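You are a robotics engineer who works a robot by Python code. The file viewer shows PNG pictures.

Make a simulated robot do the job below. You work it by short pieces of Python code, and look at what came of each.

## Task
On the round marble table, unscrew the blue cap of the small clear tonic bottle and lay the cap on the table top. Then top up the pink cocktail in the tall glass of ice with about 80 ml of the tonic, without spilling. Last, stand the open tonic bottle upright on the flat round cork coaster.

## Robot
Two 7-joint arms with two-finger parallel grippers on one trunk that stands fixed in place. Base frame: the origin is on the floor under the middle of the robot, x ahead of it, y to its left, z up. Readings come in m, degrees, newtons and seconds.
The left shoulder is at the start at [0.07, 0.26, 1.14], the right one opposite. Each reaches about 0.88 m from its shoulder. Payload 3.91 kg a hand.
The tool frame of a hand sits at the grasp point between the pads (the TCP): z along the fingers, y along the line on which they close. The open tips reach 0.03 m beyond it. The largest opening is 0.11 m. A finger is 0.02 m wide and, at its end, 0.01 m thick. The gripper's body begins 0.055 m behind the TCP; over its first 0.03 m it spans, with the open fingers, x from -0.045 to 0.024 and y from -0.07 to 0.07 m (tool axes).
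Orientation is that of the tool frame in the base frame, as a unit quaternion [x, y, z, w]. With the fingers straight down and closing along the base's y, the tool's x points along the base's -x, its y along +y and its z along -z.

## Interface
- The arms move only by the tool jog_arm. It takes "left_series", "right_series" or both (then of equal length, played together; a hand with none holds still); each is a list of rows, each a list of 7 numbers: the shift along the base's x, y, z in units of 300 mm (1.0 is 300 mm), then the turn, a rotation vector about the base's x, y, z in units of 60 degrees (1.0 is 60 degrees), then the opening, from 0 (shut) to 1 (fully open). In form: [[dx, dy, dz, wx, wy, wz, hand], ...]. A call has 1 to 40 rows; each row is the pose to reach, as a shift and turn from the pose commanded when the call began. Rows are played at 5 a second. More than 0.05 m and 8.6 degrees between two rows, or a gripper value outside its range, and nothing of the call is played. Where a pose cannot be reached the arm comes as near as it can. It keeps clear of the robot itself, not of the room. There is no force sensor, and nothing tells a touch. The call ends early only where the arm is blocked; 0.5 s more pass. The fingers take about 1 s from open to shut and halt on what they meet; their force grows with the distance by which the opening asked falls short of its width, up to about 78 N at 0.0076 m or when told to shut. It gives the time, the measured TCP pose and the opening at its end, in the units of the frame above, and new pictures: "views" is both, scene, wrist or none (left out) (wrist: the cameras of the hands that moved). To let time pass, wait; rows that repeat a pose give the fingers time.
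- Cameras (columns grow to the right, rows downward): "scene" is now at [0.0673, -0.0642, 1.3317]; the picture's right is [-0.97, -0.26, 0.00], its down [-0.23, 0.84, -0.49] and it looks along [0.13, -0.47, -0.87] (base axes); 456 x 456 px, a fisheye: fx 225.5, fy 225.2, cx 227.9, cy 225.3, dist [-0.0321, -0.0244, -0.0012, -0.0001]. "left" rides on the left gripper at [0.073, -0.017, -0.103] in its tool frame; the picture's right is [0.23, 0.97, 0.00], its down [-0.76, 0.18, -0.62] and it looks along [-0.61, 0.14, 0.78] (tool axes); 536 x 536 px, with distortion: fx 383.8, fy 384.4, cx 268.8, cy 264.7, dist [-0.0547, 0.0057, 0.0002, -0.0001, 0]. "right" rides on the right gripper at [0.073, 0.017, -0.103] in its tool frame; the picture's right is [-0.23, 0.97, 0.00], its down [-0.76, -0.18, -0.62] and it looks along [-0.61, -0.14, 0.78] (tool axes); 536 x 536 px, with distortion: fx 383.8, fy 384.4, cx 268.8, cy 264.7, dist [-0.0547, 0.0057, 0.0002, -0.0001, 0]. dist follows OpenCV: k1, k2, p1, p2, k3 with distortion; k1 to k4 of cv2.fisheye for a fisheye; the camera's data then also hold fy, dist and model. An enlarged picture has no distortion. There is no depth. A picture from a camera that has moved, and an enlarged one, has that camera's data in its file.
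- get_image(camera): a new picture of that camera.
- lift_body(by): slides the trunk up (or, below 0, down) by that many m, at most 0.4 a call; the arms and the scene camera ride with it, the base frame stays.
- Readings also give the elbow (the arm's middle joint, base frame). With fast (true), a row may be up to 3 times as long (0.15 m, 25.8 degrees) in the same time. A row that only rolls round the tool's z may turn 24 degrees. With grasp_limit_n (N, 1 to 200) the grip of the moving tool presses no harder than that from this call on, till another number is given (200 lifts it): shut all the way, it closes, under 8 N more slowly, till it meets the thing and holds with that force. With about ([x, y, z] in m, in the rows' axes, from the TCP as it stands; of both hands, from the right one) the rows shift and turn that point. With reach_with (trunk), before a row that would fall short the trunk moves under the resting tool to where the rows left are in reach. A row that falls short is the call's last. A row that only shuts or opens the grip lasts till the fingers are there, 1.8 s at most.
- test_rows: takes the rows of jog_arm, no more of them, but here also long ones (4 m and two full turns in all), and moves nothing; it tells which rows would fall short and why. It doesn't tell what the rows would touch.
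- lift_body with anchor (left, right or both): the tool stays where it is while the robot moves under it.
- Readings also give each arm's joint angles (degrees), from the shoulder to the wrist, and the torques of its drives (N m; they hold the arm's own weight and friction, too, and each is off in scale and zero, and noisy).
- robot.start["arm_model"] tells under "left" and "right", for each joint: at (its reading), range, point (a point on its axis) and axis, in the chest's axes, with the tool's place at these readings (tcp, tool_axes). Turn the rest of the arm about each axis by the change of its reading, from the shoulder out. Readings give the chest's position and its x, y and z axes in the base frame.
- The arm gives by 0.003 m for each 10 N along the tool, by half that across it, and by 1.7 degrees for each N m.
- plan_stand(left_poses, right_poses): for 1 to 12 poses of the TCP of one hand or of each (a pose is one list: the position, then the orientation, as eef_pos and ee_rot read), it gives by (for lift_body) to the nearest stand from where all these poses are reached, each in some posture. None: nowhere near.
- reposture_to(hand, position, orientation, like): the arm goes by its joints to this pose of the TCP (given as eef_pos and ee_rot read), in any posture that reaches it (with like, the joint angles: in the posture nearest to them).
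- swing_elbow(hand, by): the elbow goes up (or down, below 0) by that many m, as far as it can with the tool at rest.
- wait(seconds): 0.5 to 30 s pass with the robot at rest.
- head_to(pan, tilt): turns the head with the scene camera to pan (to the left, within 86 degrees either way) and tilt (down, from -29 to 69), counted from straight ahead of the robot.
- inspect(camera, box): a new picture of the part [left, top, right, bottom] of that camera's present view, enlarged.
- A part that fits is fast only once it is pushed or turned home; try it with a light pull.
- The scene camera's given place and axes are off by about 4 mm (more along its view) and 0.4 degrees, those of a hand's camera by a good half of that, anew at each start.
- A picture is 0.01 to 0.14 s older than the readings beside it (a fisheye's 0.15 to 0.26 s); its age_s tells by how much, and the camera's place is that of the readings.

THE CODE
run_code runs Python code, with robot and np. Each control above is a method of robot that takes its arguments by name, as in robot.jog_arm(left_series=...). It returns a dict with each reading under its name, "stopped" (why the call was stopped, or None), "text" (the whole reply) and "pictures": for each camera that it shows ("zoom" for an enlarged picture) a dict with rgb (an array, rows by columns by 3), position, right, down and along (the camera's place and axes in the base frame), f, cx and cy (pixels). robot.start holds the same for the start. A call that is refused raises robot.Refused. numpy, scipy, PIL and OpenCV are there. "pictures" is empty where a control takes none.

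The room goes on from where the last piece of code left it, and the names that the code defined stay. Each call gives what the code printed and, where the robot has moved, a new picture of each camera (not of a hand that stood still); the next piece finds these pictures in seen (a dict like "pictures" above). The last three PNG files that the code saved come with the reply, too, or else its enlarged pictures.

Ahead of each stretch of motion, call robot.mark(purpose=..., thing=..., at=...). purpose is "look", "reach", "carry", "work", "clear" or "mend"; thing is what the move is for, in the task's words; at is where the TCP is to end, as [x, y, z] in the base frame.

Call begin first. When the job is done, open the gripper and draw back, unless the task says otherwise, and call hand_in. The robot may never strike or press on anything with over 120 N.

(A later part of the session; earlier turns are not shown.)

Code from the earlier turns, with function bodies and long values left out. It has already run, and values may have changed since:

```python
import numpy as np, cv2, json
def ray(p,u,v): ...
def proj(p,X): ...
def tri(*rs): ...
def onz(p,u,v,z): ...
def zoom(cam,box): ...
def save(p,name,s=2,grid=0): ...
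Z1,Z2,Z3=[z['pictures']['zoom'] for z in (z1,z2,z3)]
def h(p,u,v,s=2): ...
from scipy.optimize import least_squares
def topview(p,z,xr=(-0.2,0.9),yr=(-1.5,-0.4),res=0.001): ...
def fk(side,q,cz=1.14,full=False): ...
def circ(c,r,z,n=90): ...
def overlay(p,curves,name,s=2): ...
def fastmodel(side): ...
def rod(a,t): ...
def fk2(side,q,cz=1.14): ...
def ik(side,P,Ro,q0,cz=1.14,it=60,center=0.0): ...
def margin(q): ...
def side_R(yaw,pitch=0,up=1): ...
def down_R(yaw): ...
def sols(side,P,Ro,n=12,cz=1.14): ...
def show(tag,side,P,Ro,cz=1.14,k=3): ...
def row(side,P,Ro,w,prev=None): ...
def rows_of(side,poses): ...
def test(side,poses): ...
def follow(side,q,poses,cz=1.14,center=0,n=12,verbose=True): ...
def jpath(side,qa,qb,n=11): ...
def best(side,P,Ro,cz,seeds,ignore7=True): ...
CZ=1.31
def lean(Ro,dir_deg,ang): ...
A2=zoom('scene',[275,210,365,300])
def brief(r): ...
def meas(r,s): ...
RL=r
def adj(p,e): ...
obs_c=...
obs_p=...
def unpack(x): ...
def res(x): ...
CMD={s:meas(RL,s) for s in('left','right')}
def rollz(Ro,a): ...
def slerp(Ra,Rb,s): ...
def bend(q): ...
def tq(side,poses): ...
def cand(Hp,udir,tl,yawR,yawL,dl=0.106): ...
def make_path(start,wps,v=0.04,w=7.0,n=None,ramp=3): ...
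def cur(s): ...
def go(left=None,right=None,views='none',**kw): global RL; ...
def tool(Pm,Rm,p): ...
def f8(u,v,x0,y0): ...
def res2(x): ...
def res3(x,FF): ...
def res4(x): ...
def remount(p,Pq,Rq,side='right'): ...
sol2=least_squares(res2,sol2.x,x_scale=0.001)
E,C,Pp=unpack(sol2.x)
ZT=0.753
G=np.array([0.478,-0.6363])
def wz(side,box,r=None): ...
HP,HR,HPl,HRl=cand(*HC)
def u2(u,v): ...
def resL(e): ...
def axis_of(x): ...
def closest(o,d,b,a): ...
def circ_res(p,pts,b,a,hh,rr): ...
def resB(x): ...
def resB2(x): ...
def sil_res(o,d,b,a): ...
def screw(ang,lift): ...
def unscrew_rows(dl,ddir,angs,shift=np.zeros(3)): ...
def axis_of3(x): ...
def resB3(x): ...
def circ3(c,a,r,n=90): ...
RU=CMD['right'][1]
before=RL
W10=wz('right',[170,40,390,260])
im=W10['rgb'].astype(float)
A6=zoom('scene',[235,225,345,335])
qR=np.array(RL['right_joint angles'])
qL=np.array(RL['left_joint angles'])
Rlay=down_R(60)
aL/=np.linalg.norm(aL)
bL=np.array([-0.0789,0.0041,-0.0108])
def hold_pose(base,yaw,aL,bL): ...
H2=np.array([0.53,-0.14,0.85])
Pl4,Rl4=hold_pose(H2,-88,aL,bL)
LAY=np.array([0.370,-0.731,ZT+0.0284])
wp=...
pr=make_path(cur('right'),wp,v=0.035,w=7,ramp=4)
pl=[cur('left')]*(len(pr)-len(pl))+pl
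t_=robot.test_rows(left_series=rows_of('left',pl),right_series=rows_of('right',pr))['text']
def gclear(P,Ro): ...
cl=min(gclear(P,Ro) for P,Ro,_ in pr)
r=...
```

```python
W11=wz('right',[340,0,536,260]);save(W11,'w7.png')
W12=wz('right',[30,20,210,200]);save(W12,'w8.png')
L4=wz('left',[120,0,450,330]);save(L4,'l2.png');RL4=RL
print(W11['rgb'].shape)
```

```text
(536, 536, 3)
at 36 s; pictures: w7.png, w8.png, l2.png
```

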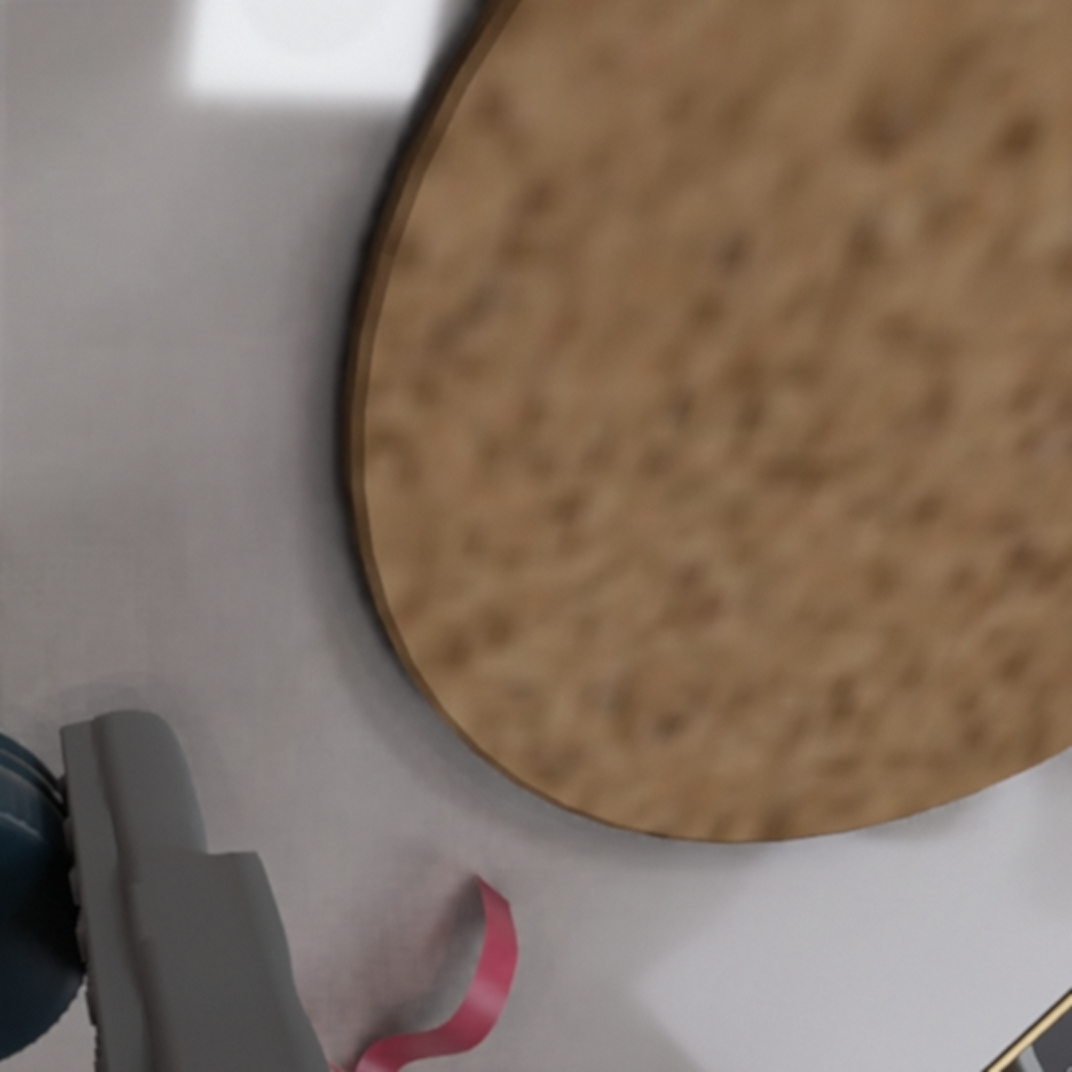

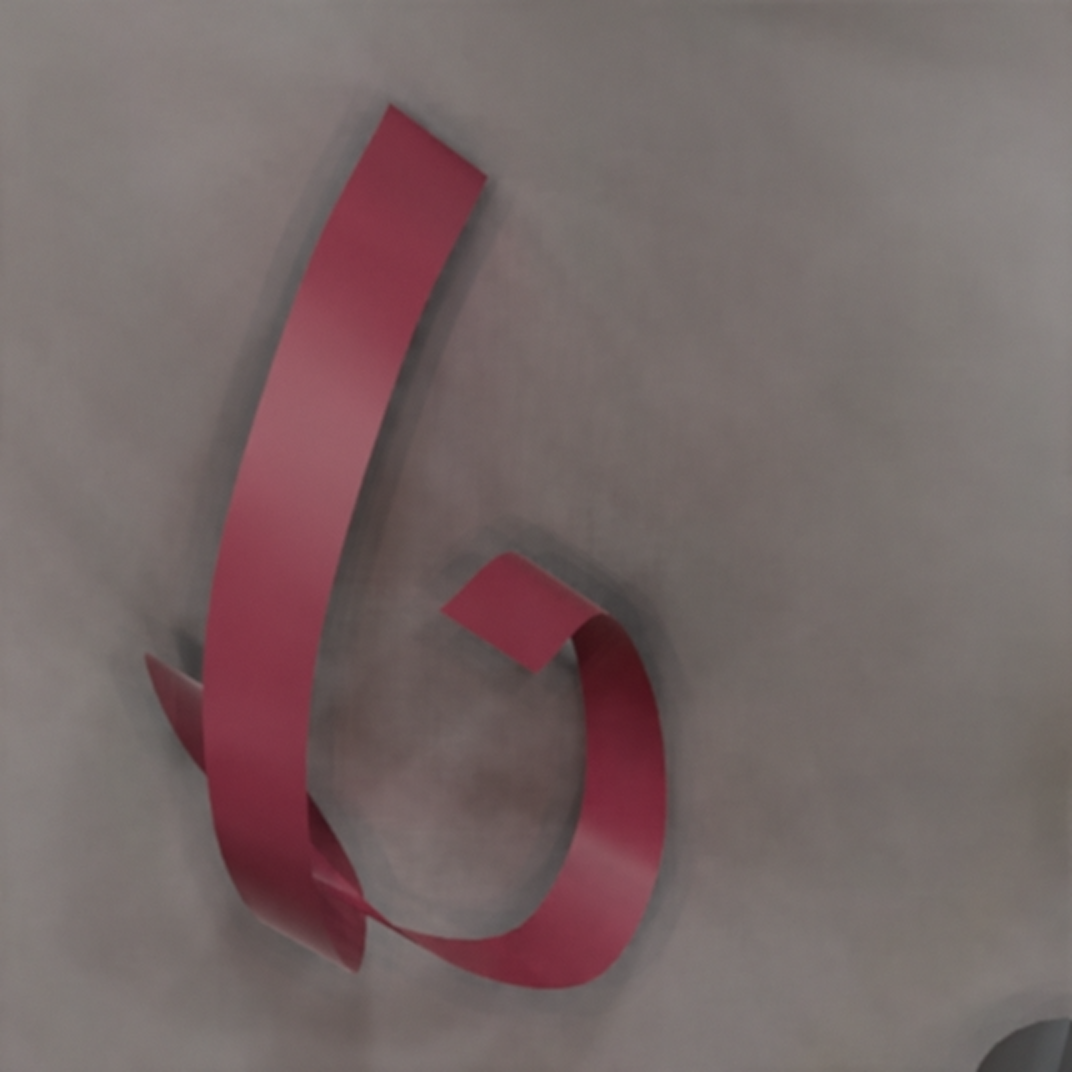

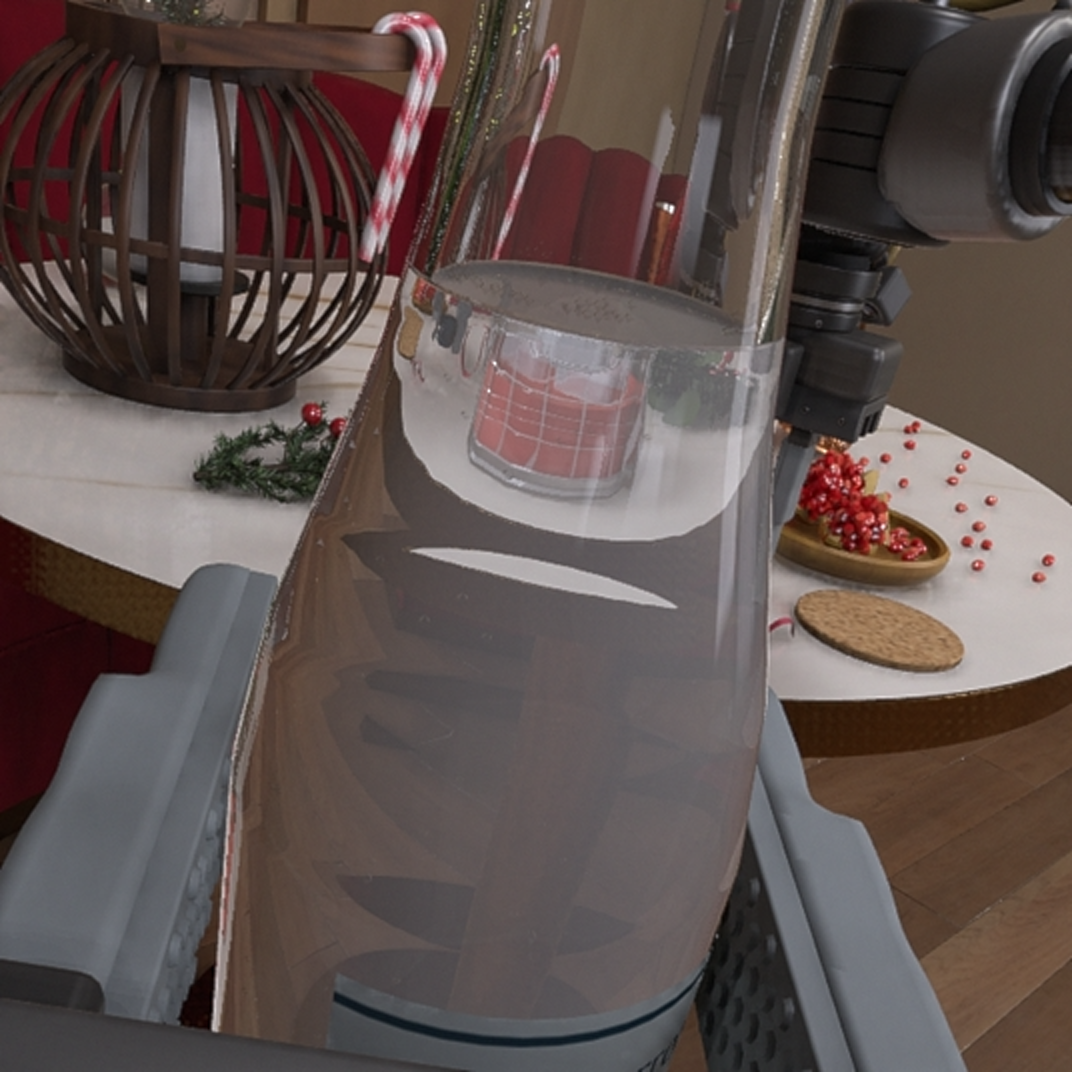

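```python
obs_c.append(('r',W11,2,'coast',[(520,2),(420,185),(365,430),(385,610),(480,745),(620,828),(760,841),(930,808),(1068,748)]))
obs_p[0][1].append(('r',W12,2,438,140))
sol2=least_squares(res2,sol2.x,x_scale=0.001);E2,C,Pp=unpack(sol2.x);E.update(E2)
sd=np.sqrt(np.diag(np.linalg.inv(sol2.jac.T@sol2.jac)))
print(E,{k:np.round(v,4) for k,v in C.items()},Pp,np.std(sol2.fun),sol2.x[20],sd[20],sol2.x[35:])
print(tri(h(adj(W12,E['r']),438,140),ray(adj(Z3,E['r']),201,262),h(adj(A2,E['s']),247,324)))
pp=adj(W11,E['r'])
for pts in([(520,2),(420,185),(365,430),(385,610),(480,745),(620,828),(760,841),(930,808),(1068,748)],):
    s=least_squares(lambda x:[np.hypot(*(onz(pp,*u2(*uv),x[2])[:2]-x[:2]))-0.05 for uv in pts],[.275,-.7,.757],x_scale=.001);print('coaster top if r=0.05',s.x)
    cx=s.x
    s=least_squares(lambda x:[np.hypot(*(onz(pp,*u2(*uv),x[0])[:2]-cx[:2]))-0.05 for uv in[(487,2),(395,185),(342,430)]],[.753],x_scale=.001);print('coaster bottom',s.x)
```

```text
{'r': array([0.0022, 0.001 , 0.0005, 0.0014, 0.0001, 0.0001]), 's': array([ 0.0005, -0.0017, -0.0044,  0.0022,  0.0022,  0.0002]), 'l': array([ 0.0004, -0.0008, -0.0039,  0.0006,  0.0005,  0.0009])} {'cap': array([ 0.5896, -0.6291,  0.9301,  0.0153]), 'rim': array([ 0.4778, -0.6363,  0.9002,  0.039 ]), 'bbase': array([ 0.5896, -0.6291,  0.7539,  0.0255]), 'gbase': array([ 0.4778, -0.6363,  0.7529,  0.0354]), 'coast': array([ 0.2754, -0.7   ,  0.7559,  0.0498])} {'A': array([ 0.3744, -0.8095,  0.751 ]), 'B': array([ 0.333 , -0.6741,  0.7526]), 'n': array([ 0.5726, -0.6092,  0.7855])} 0.734534252577449 0.7518694375214393 0.0013642557069833538 [0.0281 0.0098 0.0009]
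(array([ 0.3746, -0.8095,  0.751 ]), [0.0007279888921096758, 0.00045807920645695864, 0.0009312700663258939])
coaster top if r=0.05 [ 0.2751 -0.699   0.7541]
coaster bottom [0.7457]
at 36 s; pictures: none, as the robot has not moved
```

```python
ZT=0.751;ZC=0.755;CO=np.array([0.2753,-0.6997]);G=np.array([0.4778,-0.6363]);ZR=0.9002
LAY[2]=0.778
r=go(right=[(LAY+[0,0,.013],Rlay,0),(LAY+[0,0,.005],Rlay,0),(LAY+[0,0,.001],Rlay,0),(LAY,Rlay,0),(LAY,Rlay,0),(LAY,Rlay,0.05)])
```

```text
right err mm [ 0.6 -1.6  2.1] deg [ 0.    0.   -0.25]
t 37.5 stopped None chest [0.0017, 0.0002, 1.3108]
left [0.5299, -0.1441, 0.9304] [0.48, -0.49, 0.537, 0.491] w 0.0519 q [51.2, 5.0, -99.3, 55.7, 17.1, 38.8, -122.1] el [0.3631, 0.262, 1.0656] tq [23.77, -5.3, 8.06, 3.36, 2.02, 0.47, 0.26]
right [0.3706, -0.7326, 0.7801] [-0.498, 0.867, 0.0, 0.0] w 0.0499 q [28.5, 30.2, 50.0, 42.1, 32.4, -81.1, -148.1] el [0.2335, -0.4724, 1.0429] tq [9.53, 12.22, -0.76, 3.35, -0.1, 0.03, 0.16]
right joints allow a turn about the tool's z of [360.0, -120.0]
at 38 s; pictures: scene, right
```

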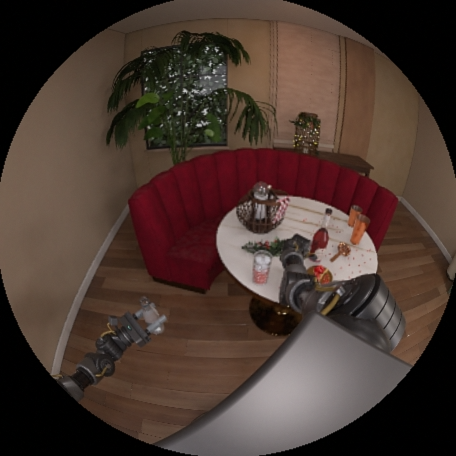

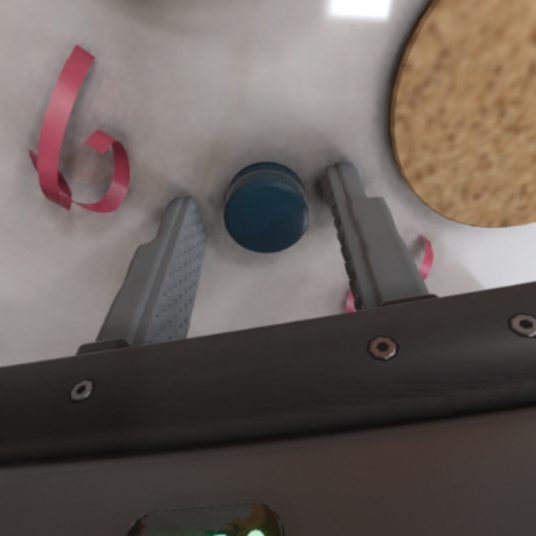

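```python
qR=np.array(RL['right_joint angles'])
PL_,RL_=meas(RL,'left')
# bottle in the left hand, refitted
L4a=adj(L4,E['l']);PL4,RL4_=meas(RL4,'left')
silL4=[(472,2),(447,130),(418,240),(380,338),(328,460),(288,555),(252,670),(226,820),(215,1020),(845,2),(815,120),(799,220),(783,330),(773,450),(771,580),(767,700),(747,835),(712,950)]
Bb=tool(PL_,RL_,bL);Ba=RL_@aL;print(Bb,Ba,np.round([sil_res(*h(L4a,*uv),tool(PL4,RL4_,bL),RL4_@aL)*1000 for uv in silL4],1))
Rt=side_R(61,10);HG=0.043
Pt=Bb+Ba*HG-Rt[:,2]*0.012;Ppre=Pt-Rt[:,2]*0.085
Rc=CMD['right'][1]
wp=[(LAY+[-0.002,0.004,.05],Rc,0.05),(LAY+[-0.008,0.035,.125],lean(down_R(68),-55,12),0.055),([0.365,-0.59,0.95],lean(down_R(92),-45,28),0.065),([0.43,-0.42,0.945],lean(down_R(150),5,50),0.08),(Ppre+[-0.018,-0.05,0.012],side_R(53,17),0.08),(Ppre,Rt,0.08)]
q=follow('right',qR,wp,CZ,center=1)
pr=make_path(cur('right'),wp,v=0.04,w=7.8,ramp=3);print(len(pr),'clear',min(gclear(P,Ro) for P,Ro,_ in pr))
print(tq('right',pr))
print(np.array([p[0] for p in pr]).round(3))
# pour poses: bottle frame from tool: axis a_in, base b_in
a_in=Rt.T@Ba;b_in=Rt.T@(Bb-Pt);HM=0.176
def pour_pose(yaw,tilt,lip,rl=0.0125):
    R0=side_R(yaw,10);a0=R0@a_in;ax=np.cross(a0,[0,0,1.])
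    if np.linalg.norm(ax)>1e-9: R0=rod(ax/np.linalg.norm(ax),np.arcsin(np.linalg.norm(ax)))@R0
    f=np.array([np.cos(np.radians(yaw)),np.sin(np.radians(yaw)),0]);rt=np.cross(f,[0,0,1.])
    lip_t=b_in+a_in*HM+R0.T@rt*rl
    Ro=rod(f,np.radians(tilt))@R0
    return np.array(lip)-Ro@lip_t,Ro
for yaw in(-35,-55):
    f=np.array([np.cos(np.radians(yaw)),np.sin(np.radians(yaw)),0]);rt=np.cross(f,[0,0,1.])
    lip=np.r_[G,0.92]-rt*0.015
    s=[(Pt,Rt,0),(Pt-Rt[:,2]*0.1+[0,0,0.02],side_R(40,10),0),(*pour_pose(yaw,20,lip-rt*0.04+[0,0,.06]),0),(*pour_pose(yaw,55,lip),0),(*pour_pose(yaw,82,lip),0),(*pour_pose(yaw,10,lip-rt*0.04+[0,0,.06]),0),([0.4,-0.5,0.88],side_R(-45,10),0),([*CO,0.85],side_R(-55,10),0),([*CO,0.80],side_R(-55,10),0)]
    follow('right',q,s,CZ,center=1);print(tq('right',wp+s))
```

```text
[ 0.5299 -0.138   0.8509] [ 0.0011 -0.0004  1.    ] [ 0.3 -0.2 -0.6 -0.2  0.1  0.1 -0.2 -0.  -0.2  0.7  0.4  0.3 -0.   0.
  0.1  0.   0.   0. ]
[ 0.368 -0.727  0.828] [  22.   29.   47.   59.   22.  -95. -135.] err 0.000 [ 0.21 -0.46  1.02]
[ 0.362 -0.696  0.903] [  14.   22.   50.   90.   10. -104. -131.] err 0.000 [ 0.17 -0.42  0.98]
[ 0.365 -0.59   0.95 ] [  10.    5.   53.  120.   -4. -102. -142.] err 0.000 [ 0.15 -0.32  0.94]
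[ 0.43  -0.42   0.945] [  50.  -23.  111.  118.  -84.  -85. -172.] err 0.078 [ 0.34 -0.14  1.07]
[ 0.466 -0.272  0.923] [  -3.   27.   13.  102.  -66.    1. -155.] err 0.091 [ 0.08 -0.44  0.97]
[ 0.484 -0.222  0.911] [   3.   33.   -8.   94.  -52.   15. -158.] err 0.000 [ 0.12 -0.46  0.99]
30 clear 0.04559890188613734
right hand would fall short: row 13, 14, 15, 16, 17, 18, 19, 20, 21, 22, 23, 24, 25, 26, 27, 28, 29, 30 (row 13: joint 5, 7 at its end (1 is at the shoulder); short by 0.023 m and 8.0 degrees; another posture of the arm reaches the last pose; with reach_with the robot looks for a place from which the rows are in reach)
[[ 0.37  -0.731  0.784]
 [ 0.369 -0.73   0.804]
 [ 0.367 -0.726  0.836]
 [ 0.364 -0.714  0.873]
 [ 0.362 -0.698  0.901]
 [ 0.362 -0.677  0.919]
 [ 0.363 -0.648  0.935]
 [ 0.364 -0.616  0.946]
 [ 0.365 -0.587  0.95 ]
 [ 0.369 -0.561  0.95 ]
 [ 0.377 -0.537  0.949]
 [ 0.386 -0.514  0.949]
 [ 0.397 -0.492  0.948]
 [ 0.407 -0.471  0.947]
 [ 0.417 -0.452  0.947]
 [ 0.425 -0.434  0.946]
 [ 0.431 -0.417  0.945]
 [ 0.435 -0.403  0.944]
 [ 0.438 -0.39   0.943]
 [ 0.441 -0.378  0.942]
 [ 0.443 -0.367  0.94 ]
 [ 0.445 -0.356  0.938]
 [ 0.448 -0.345  0.936]
 [ 0.451 -0.331  0.934]
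 [ 0.454 -0.315  0.931]
 [ 0.459 -0.295  0.927]
 [ 0.465 -0.272  0.923]
 [ 0.475 -0.245  0.917]
 [ 0.481 -0.227  0.912]
 [ 0.484 -0.222  0.911]]
[ 0.524 -0.148  0.896] [  13.   31.  -27.   89.  -37.   13. -155.] err 0.000 [ 0.17 -0.44  0.99]
[ 0.477 -0.234  0.933] [  -7.   41.  -20.  111.  -13.    0. -147.] err 0.000 [ 0.06 -0.5   1.02]
[ 0.532 -0.538  0.861] [  -4.   22.   -3.   85.   30.  -12. -136.] err 0.000 [ 0.08 -0.4   0.96]
[ 0.542 -0.524  0.855] [  -3.   19.   -0.   81.   24.   -3. -102.] err 0.000 [ 0.08 -0.38  0.95]
[ 0.552 -0.51   0.914] [ -4.  17.   4.  91.  20.  -6. -81.] err 0.000 [ 0.08 -0.37  0.95]
[ 0.52  -0.556  0.853] [  -4.   29.  -14.   82.   39.  -16. -137.] err 0.000 [ 0.08 -0.44  0.98]
[ 0.4  -0.5   0.88] [ -16.   25.  -21.  104.   68.  -22. -165.] err 0.000 [ 0.   -0.41  0.97]
[ 0.275 -0.7    0.85 ] [ -32.   39.   -7.   87.   58.  -21. -128.] err 0.000 [-0.06 -0.49  1.04]
[ 0.275 -0.7    0.8  ] [ -26.   35.  -11.   74.   57.  -15. -123.] err 0.000 [-0.04 -0.47  1.02]
right hand would fall short: row 4, 5, 6, 7, 8, 9, 10, 12, 13, 14, 15 (row 4: joint 7 at its end (1 is at the shoulder); short by 0.12 m and 40.0 degrees; another posture of the arm reaches the last pose; with reach_with the robot looks for a place from which the rows are in reach)
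[ 0.524 -0.148  0.896] [  13.   31.  -27.   89.  -37.   13. -155.] err 0.000 [ 0.17 -0.44  0.99]
[ 0.477 -0.234  0.933] [  -7.   41.  -20.  111.  -13.    0. -147.] err 0.000 [ 0.06 -0.5   1.02]
[ 0.562 -0.563  0.861] [  11.   12.   -1.   71.   47.  -13. -145.] err 0.000 [ 0.17 -0.34  0.95]
[ 0.577 -0.552  0.855] [  11.   11.    1.   67.   41.   -4. -109.] err 0.000 [ 0.17 -0.33  0.95]
[ 0.591 -0.543  0.914] [ 11.  10.   4.  77.  39.  -6. -90.] err 0.000 [ 0.17 -0.33  0.95]
[ 0.545 -0.575  0.853] [  10.   21.  -16.   68.   56.  -22. -143.] err 0.000 [ 0.16 -0.39  0.96]
[ 0.4  -0.5   0.88] [ -15.   27.  -25.  104.   71.  -23. -163.] err 0.000 [ 0.01 -0.42  0.97]
[ 0.275 -0.7    0.85 ] [ -32.   40.   -9.   87.   60.  -23. -127.] err 0.000 [-0.06 -0.5   1.05]
[ 0.275 -0.7    0.8  ] [ -25.   36.  -13.   74.   58.  -16. -122.] err 0.000 [-0.04 -0.48  1.02]
right hand would fall short: row 4, 5, 6, 7, 8, 9, 10, 11, 12, 13, 14, 15 (row 4: joint 7 at its end (1 is at the shoulder); short by 0.12 m and 40.0 degrees; another posture of the arm reaches the last pose; with reach_with the robot looks for a place from which the rows are in reach)
at 38 s; pictures: scene
```

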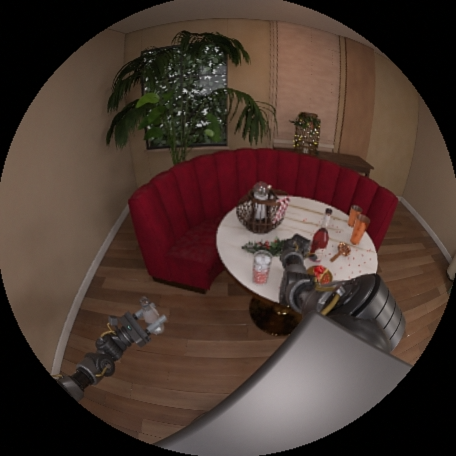

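```python
qf,e,el=ik('right',Ppre,Rt,[3,40,-22,97,-40,12,-150],CZ,center=0);print(qf,e,el)
q1,e,el=ik('right',LAY+[-0.010,0.04,.13],lean(down_R(62),-57,14),[14,24,48,90,12,-104,-131],CZ);print(q1,e)
def jw(q,w): 
    P,Ro,_,_=fk2('right',np.array(q,float),CZ);return (P,Ro,w)
q2=np.array([6,22,38,112,0,-85,-132.])
mid=[jw(q2,0.065)]+[jw(q2+(qf-q2)*s+np.array([0,0,0,10,0,0,0])*np.sin(np.pi*s),0.08) for s in(0.33,0.66)]
for m in mid: print(m[0].round(3),m[1][:,2].round(2),m[1][:,0].round(2))
wp=[(LAY+[-0.002,0.004,.05],Rc,0.05),jw(q1,0.055)]+mid+[(Ppre,Rt,0.08)]
pr=make_path(cur('right'),wp,v=0.04,w=7.8,ramp=3);print(len(pr),'clear',min(gclear(P,Ro) for P,Ro,_ in pr))
print(tq('right',pr));print(np.array([np.r_[p[0],gclear(p[0],p[1])] for p in pr]).round(3))
```

```text
[   5.0223   39.9636  -19.9689   95.3906  -38.7627   18.7107 -152.6463] 2.0646455104086407e-05 [ 0.1256 -0.495   1.0171]
[  12.1748   21.7381   47.9549   92.6863   14.7864 -103.4755 -126.7453] 1.7996935214316995e-06
[ 0.431 -0.67   1.015] [ 0.43 -0.59 -0.68] [-0.05 -0.77  0.64]
[ 0.573 -0.532  1.096] [ 0.91 -0.34 -0.23] [ 0.16 -0.21  0.96]
[ 0.596 -0.332  1.045] [ 0.92  0.36 -0.13] [0.07 0.16 0.98]
32 clear 0.04504890309914341
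every row is in reach
[[ 0.37  -0.731  0.785  0.053]
 [ 0.369 -0.73   0.804  0.052]
 [ 0.367 -0.725  0.837  0.049]
 [ 0.363 -0.709  0.873  0.045]
 [ 0.36  -0.692  0.904  0.068]
 [ 0.362 -0.686  0.928  0.071]
 [ 0.37  -0.683  0.949  0.068]
 [ 0.382 -0.68   0.967  0.071]
 [ 0.396 -0.678  0.983  0.078]
 [ 0.411 -0.676  0.997  0.084]
 [ 0.426 -0.672  1.01   0.092]
 [ 0.441 -0.665  1.024  0.1  ]
 [ 0.462 -0.654  1.039  0.112]
 [ 0.485 -0.637  1.054  0.128]
 [ 0.51  -0.617  1.068  0.137]
 [ 0.533 -0.595  1.081  0.144]
 [ 0.553 -0.571  1.09   0.151]
 [ 0.568 -0.547  1.095  0.156]
 [ 0.575 -0.523  1.096  0.159]
 [ 0.581 -0.494  1.093  0.162]
 [ 0.586 -0.462  1.087  0.169]
 [ 0.59  -0.426  1.079  0.177]
 [ 0.593 -0.391  1.068  0.187]
 [ 0.595 -0.357  1.056  0.199]
 [ 0.596 -0.328  1.043  0.211]
 [ 0.588 -0.303  1.025  0.22 ]
 [ 0.57  -0.279  1.002  0.227]
 [ 0.547 -0.259  0.976  0.234]
 [ 0.523 -0.243  0.95   0.243]
 [ 0.501 -0.23   0.928  0.254]
 [ 0.488 -0.224  0.915  0.26 ]
 [ 0.484 -0.222  0.911  0.263]]
at 38 s; pictures: scene
```

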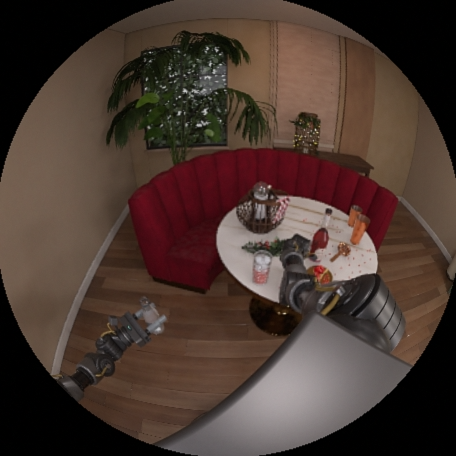

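```python
wp=[(LAY+[-0.002,0.004,.05],Rc,0.05),jw(q1,0.055),([0.385,-0.625,0.962],mid[0][1],0.065),([0.455,-0.49,0.965],mid[1][1],0.08),([0.475,-0.33,0.93],mid[2][1],0.08),(Ppre,Rt,0.08)]
q=follow('right',qR,wp,CZ,center=1)
pr=make_path(cur('right'),wp,v=0.04,w=7.8,ramp=3);print(len(pr),'clear',min(gclear(P,Ro) for P,Ro,_ in pr))
print(tq('right',pr));print(np.array([np.r_[p[0],gclear(p[0],p[1])] for p in pr]).round(3)[4:])
for yaw in(-35,-55):
    f=np.array([np.cos(np.radians(yaw)),np.sin(np.radians(yaw)),0]);rt=np.cross(f,[0,0,1.])
    lip=np.r_[G,0.92]-rt*0.015
    s=[(Pt,Rt,0),([0.53,-0.3,0.89],side_R(20,10),0),(*pour_pose(yaw,20,lip-rt*0.04+[0,0,.06]),0),(*pour_pose(yaw,55,lip),0),(*pour_pose(yaw,82,lip),0),(*pour_pose(yaw,10,lip-rt*0.04+[0,0,.06]),0),([0.44,-0.51,0.88],side_R(-35,10),0),([0.33,-0.6,0.87],side_R(-45,10),0),([*CO,0.85],side_R(-50,10),0),([*CO,0.80],side_R(-50,10),0)]
    print(tq('right',pr[1::2]+[pr[-1]]+s))
```

```text
[ 0.368 -0.727  0.828] [  22.   29.   47.   59.   22.  -95. -135.] err 0.000 [ 0.21 -0.46  1.02]
[ 0.36  -0.691  0.908] [  12.   22.   48.   93.   14. -103. -126.] err 0.000 [ 0.16 -0.42  0.98]
[ 0.385 -0.625  0.962] [  -9.   19.   34.  119.    0.  -79. -122.] err 0.000 [ 0.04 -0.4   0.96]
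[ 0.455 -0.49   0.965] [ -22.   36.   -4.  119.   29.  -31. -145.] err 0.000 [-0.02 -0.48  1.01]
[ 0.475 -0.33   0.93 ] [ -13.   48.  -25.  111.   14.   -1. -150.] err 0.000 [ 0.04 -0.53  1.05]
[ 0.484 -0.222  0.911] [  14.   51.  -46.   97.  -15.   22. -142.] err 0.000 [ 0.15 -0.54  1.07]
32 clear 0.04701517431934722
every row is in reach
[[ 0.36  -0.695  0.903  0.068]
 [ 0.361 -0.682  0.919  0.069]
 [ 0.363 -0.671  0.932  0.061]
 [ 0.367 -0.662  0.943  0.056]
 [ 0.371 -0.652  0.951  0.054]
 [ 0.376 -0.643  0.957  0.053]
 [ 0.382 -0.632  0.961  0.053]
 [ 0.387 -0.62   0.962  0.054]
 [ 0.396 -0.605  0.963  0.053]
 [ 0.406 -0.588  0.964  0.052]
 [ 0.418 -0.57   0.964  0.051]
 [ 0.429 -0.551  0.965  0.052]
 [ 0.44  -0.531  0.965  0.058]
 [ 0.449 -0.51   0.965  0.071]
 [ 0.455 -0.49   0.965  0.088]
 [ 0.459 -0.467  0.963  0.108]
 [ 0.463 -0.443  0.959  0.122]
 [ 0.466 -0.417  0.952  0.13 ]
 [ 0.469 -0.39   0.945  0.142]
 [ 0.472 -0.363  0.938  0.156]
 [ 0.474 -0.337  0.932  0.17 ]
 [ 0.477 -0.314  0.927  0.182]
 [ 0.479 -0.292  0.923  0.196]
 [ 0.48  -0.271  0.919  0.212]
 [ 0.482 -0.25   0.915  0.231]
 [ 0.483 -0.234  0.913  0.248]
 [ 0.484 -0.225  0.911  0.259]
 [ 0.484 -0.222  0.911  0.263]]
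every row is in reach
every row is in reach
at 38 s; pictures: scene
```

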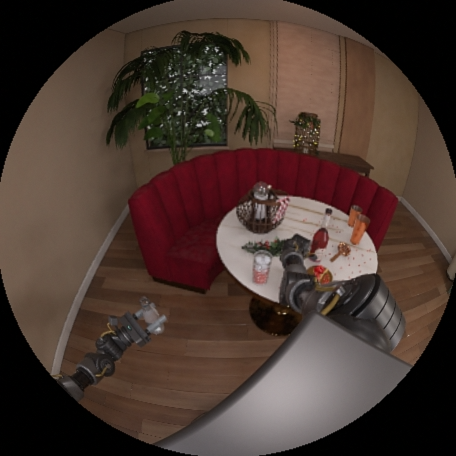

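```python
robot.mark(purpose='reach',thing='open tonic bottle, to take it from the left hand',at=Pt.tolist())
r=go(right=pr)
W13=wz('right',[100,0,420,320]);save(W13,'w7.png');RT1=RL
A7=zoom('scene',[105,275,185,355]);save(A7,'a7.png')
```

```text
right err mm [0.6 0.7 0.4] deg [ 0.25 -0.15  0.18]
t 44.4 stopped None chest [0.002, -0.0004, 1.3106]
left [0.5302, -0.1446, 0.9302] [0.48, -0.49, 0.537, 0.491] w 0.0519 q [51.3, 5.1, -99.3, 55.8, 17.1, 38.7, -122.1] el [0.3631, 0.262, 1.0656] tq [23.56, -5.76, 8.36, 2.66, 2.08, 0.57, 0.31]
right [0.4843, -0.2208, 0.9111] [0.658, 0.389, 0.555, -0.328] w 0.0795 q [4.2, 36.7, -14.5, 94.6, -44.7, 17.4, -155.3] el [0.1218, -0.4797, 1.0041] tq [8.14, 9.25, 5.09, 4.56, 0.88, 0.91, 0.14]
right joints allow a turn about the tool's z of [340.0, -20.0]
at 44 s; pictures: scene, right, w7.png, a7.png
```

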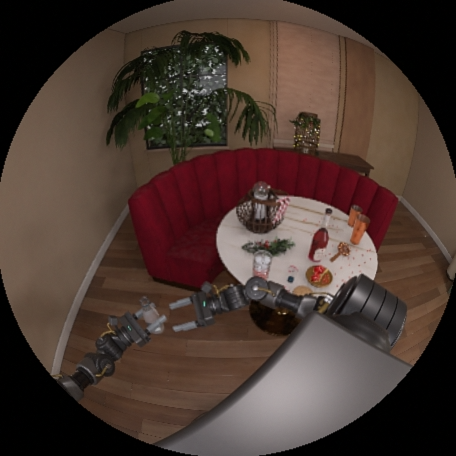

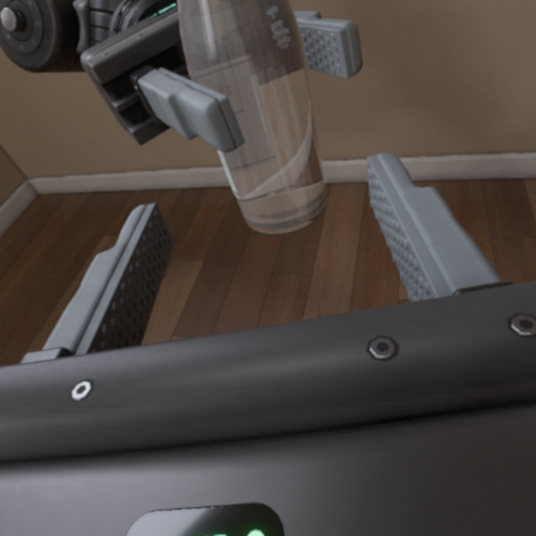

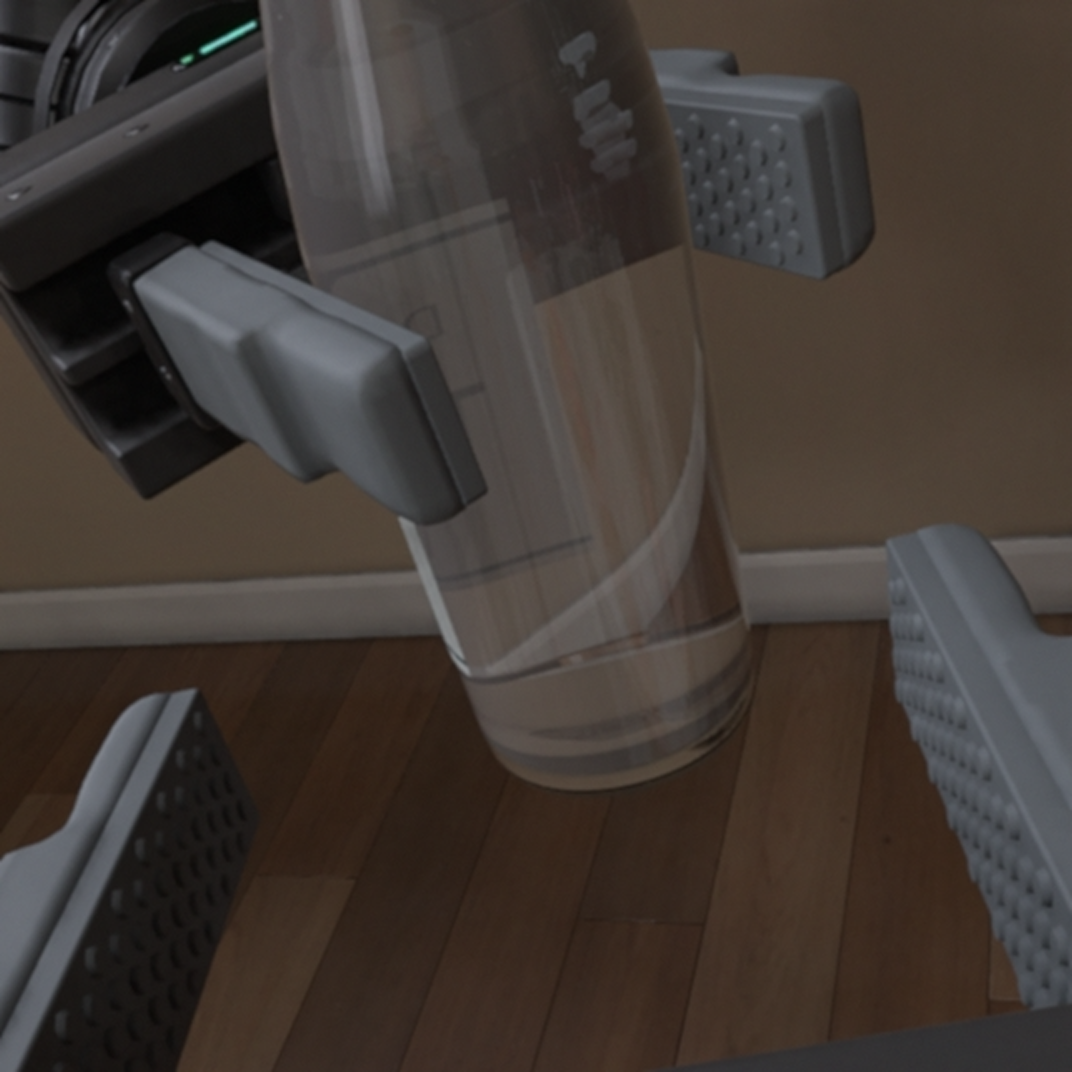

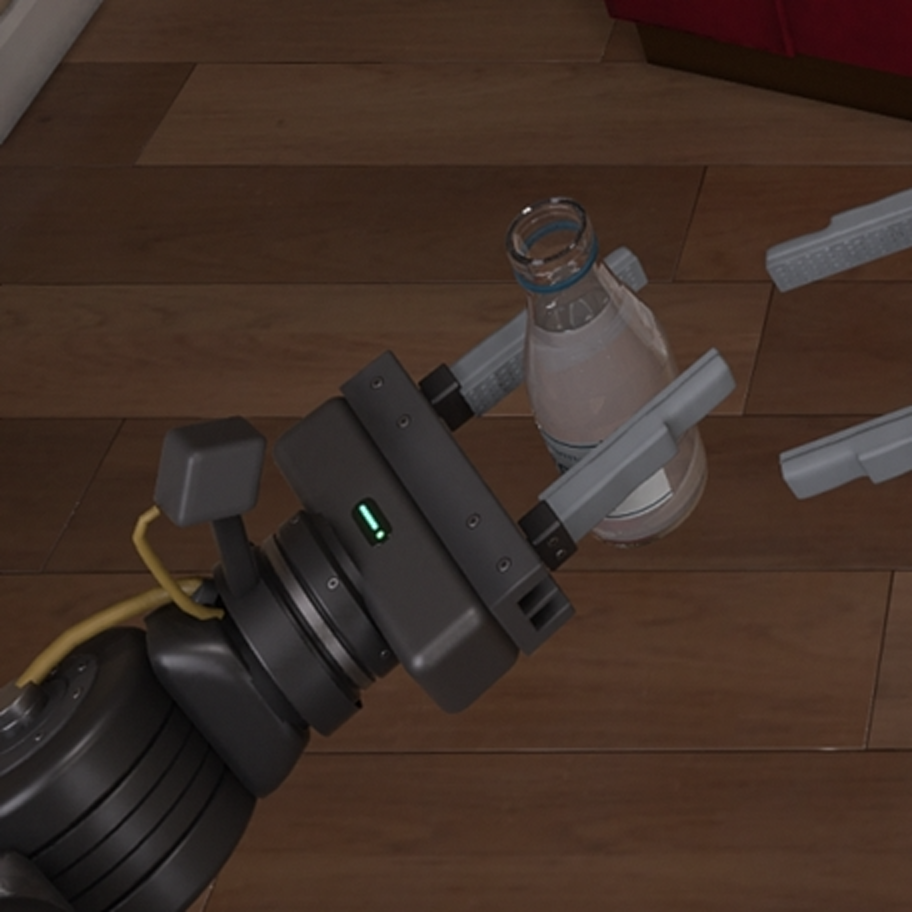

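```python
PR_,RR_=meas(RL,'right');PL_,RL_=meas(RL,'left')
W13a=adj(W13,E['r']);A7a=adj(A7,E['s'])
L5=wz('left',[120,0,450,330]);L5a=adj(L5,E['l'])
silR=[(260,2),(272,110),(290,200),(308,275),(402,530),(440,615),(465,680),(488,740),(627,2),(660,90),(684,180),(693,260),(708,400),(735,530),(750,630)]
basepts=[(530,783),(590,793),(660,779),(720,745),(750,700),(500,762)]
def axw(x):
    a=np.array([x[3],x[4],1.]);return x[:3],a/np.linalg.norm(a)
def resT(x):
    b,a=axw(x)
    out=[sil_res(*h(W13a,*uv),b,a) for uv in silR+basepts]
    out+=[sil_res(*h(L5a,*uv),b+x[5:8],a) for uv in silL4]
    out+=list(x[5:8]*0.25)
    return np.array(out)/0.0004
sT=least_squares(resT,np.r_[Bb,0,0,0,0,0],x_scale=[.001]*3+[.01]*2+[.001]*3);print(sT.x,sT.fun.round(1));Bb2,Ba2=axw(sT.x)
w=0.0519/2
cs=[tool(PL_,RL_,[[.0098,s*w,-0.02],[.0098,s*w,.0283],[-.0098,s*w,.0283],[-.0098,s*w,-0.02]])-sT.x[5:8] for s in(1,-1)]+[circ3(Bb2+Ba2*hh,Ba2,rr) for hh,rr in((0,.023),(.003,.026),(.043,.026),(.086,.026))]
overlay(W13a,cs,'o1.png')
overlay(A7a,[circ3(Bb2+Ba2*hh,Ba2,rr) for hh,rr in((.003,.026),(.086,.026),(.177,.013),(.177,.0095))]+cs[:2],'o2.png')
print('left finger lower edge above the base',(cs[0][:,2]-Bb2[2]).round(4),(cs[1][:,2]-Bb2[2]).round(4))
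```

```text
[ 0.5299 -0.1427  0.8502 -0.0024  0.0191  0.0006  0.002   0.0004] [ 1.1  0.6 -0.2  0.3  0.9 -1.2 -1.3 -1.4  0.8  1.1  1.3  0.1 -2.6 -0.3
 -0.8  0.4  0.8  0.1  0.7 -1.4 -0.6  1.3 -0.  -1.1 -0.1  0.7  0.4 -0.2
  0.2 -0.2  0.7  0.   0.  -0.6 -0.4  0.1  0.1  0.3  0.7  0.4  1.3  0.3]
left finger lower edge above the base [0.0867 0.0895 0.07   0.0672] [0.0895 0.0924 0.0729 0.07  ]
at 44 s; pictures: o1.png, o2.png
```

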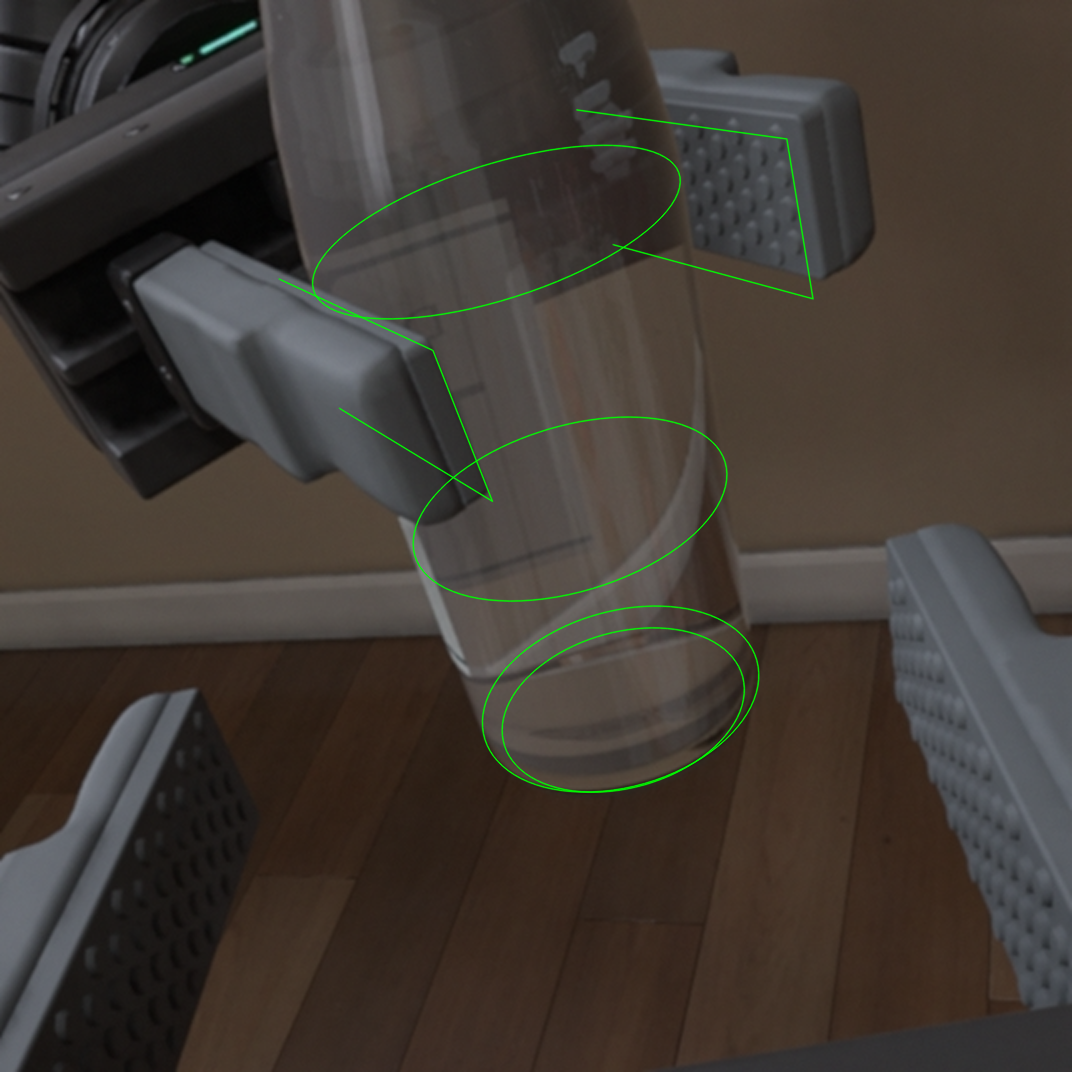

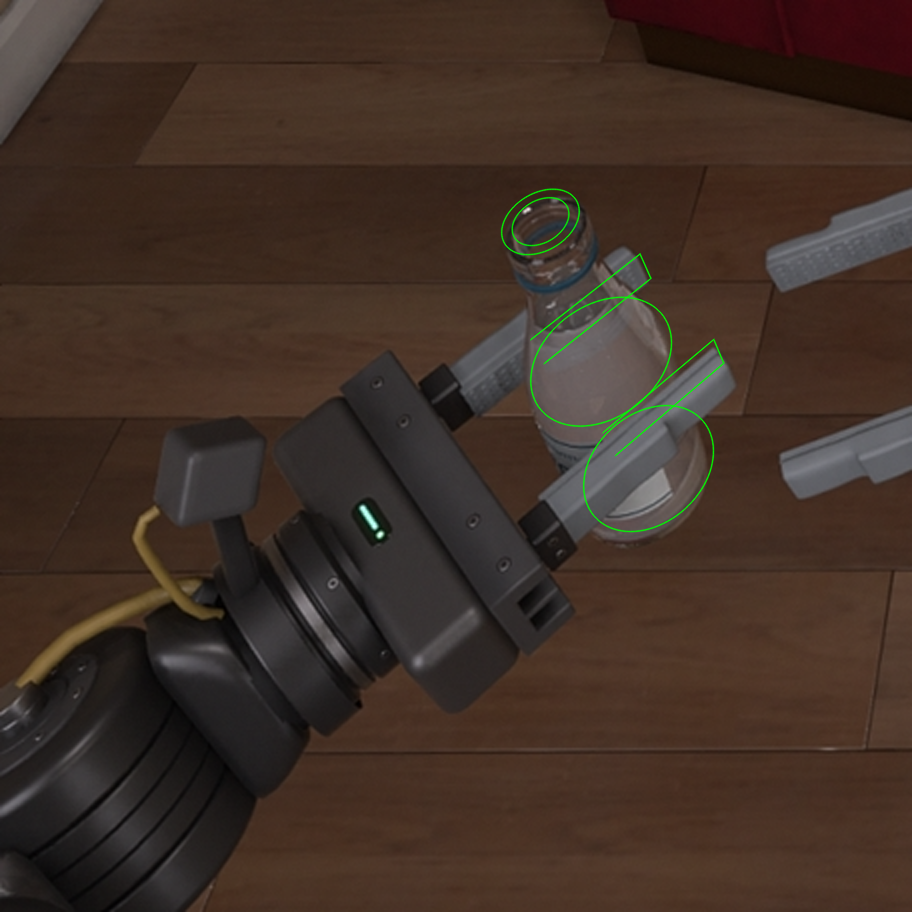

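```python
def resT2(x):
    b,a=axw(x)
    out=list(resT(x[:8])*0.0004)
    out+=circ_res(A7a,[(507,243),(553,197),(588,222),(545,265),(520,213)],b+x[8:11],a,0.177,0.013)
    out+=[sil_res(*h(A7a,*uv),b+x[8:11],a) for uv in[(620,547),(680,527),(706,470),(526,370),(535,420),(665,335)]]
    out+=list(x[8:11]*0.12)
    return np.array(out)/0.0004
sT=least_squares(resT2,np.r_[sT.x,0,0,0],x_scale=[.001]*3+[.01]*2+[.001]*6);print(sT.x,sT.fun[-14:].round(1));Bb2,Ba2=axw(sT.x)
HG=0.044
Pt=Bb2+Ba2*HG-Rt[:,2]*0.012-(PR_-CMD['right'][0])*0.7
print(Pt,Rt.T@Ba2)
pr=make_path(cur('right'),[(Pt,Rt,0.072)],v=0.022,ramp=2)
r=go(right=pr+[(Pt,Rt,0.0)])
W14=wz('right',[100,0,420,320]);save(W14,'w7.png')
A8=zoom('scene',[115,275,195,355]);save(A8,'a7.png')
```

```text
[ 0.5302 -0.1416  0.8499 -0.0106 -0.0098  0.0012  0.0029  0.0013 -0.0054
  0.0045  0.002 ] [ 0.3  1.9  1.7  2.1  1.6 -1.   2.  -1.6 -1.   0.4 -1.2 -1.6  1.3  0.6]
[ 0.5235 -0.1529  0.8957] [ 0.9823 -0.0045 -0.1872]
right err mm [-0.3 -0.  -2. ] deg [0.18 0.29 0.19]
t 47.4 stopped None chest [0.0019, -0.0003, 1.3106]
left [0.5299, -0.1442, 0.9303] [0.481, -0.489, 0.538, 0.49] w 0.0519 q [51.3, 5.1, -99.3, 55.9, 17.0, 38.7, -122.0] el [0.3621, 0.2642, 1.0691] tq [23.81, -5.41, 8.31, 3.27, 2.17, 0.28, 0.27]
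right [0.5232, -0.1529, 0.8937] [0.66, 0.388, 0.552, -0.329] w 0.0503 q [11.8, 28.7, -21.7, 87.8, -42.8, 12.0, -158.0] el [0.1694, -0.4314, 0.9864] tq [10.46, 5.69, 3.37, 4.7, 0.44, 1.26, 0.1]
right joints allow a turn about the tool's z of [350.0, -30.0]
at 47 s; pictures: scene, right, w7.png, a7.png
```

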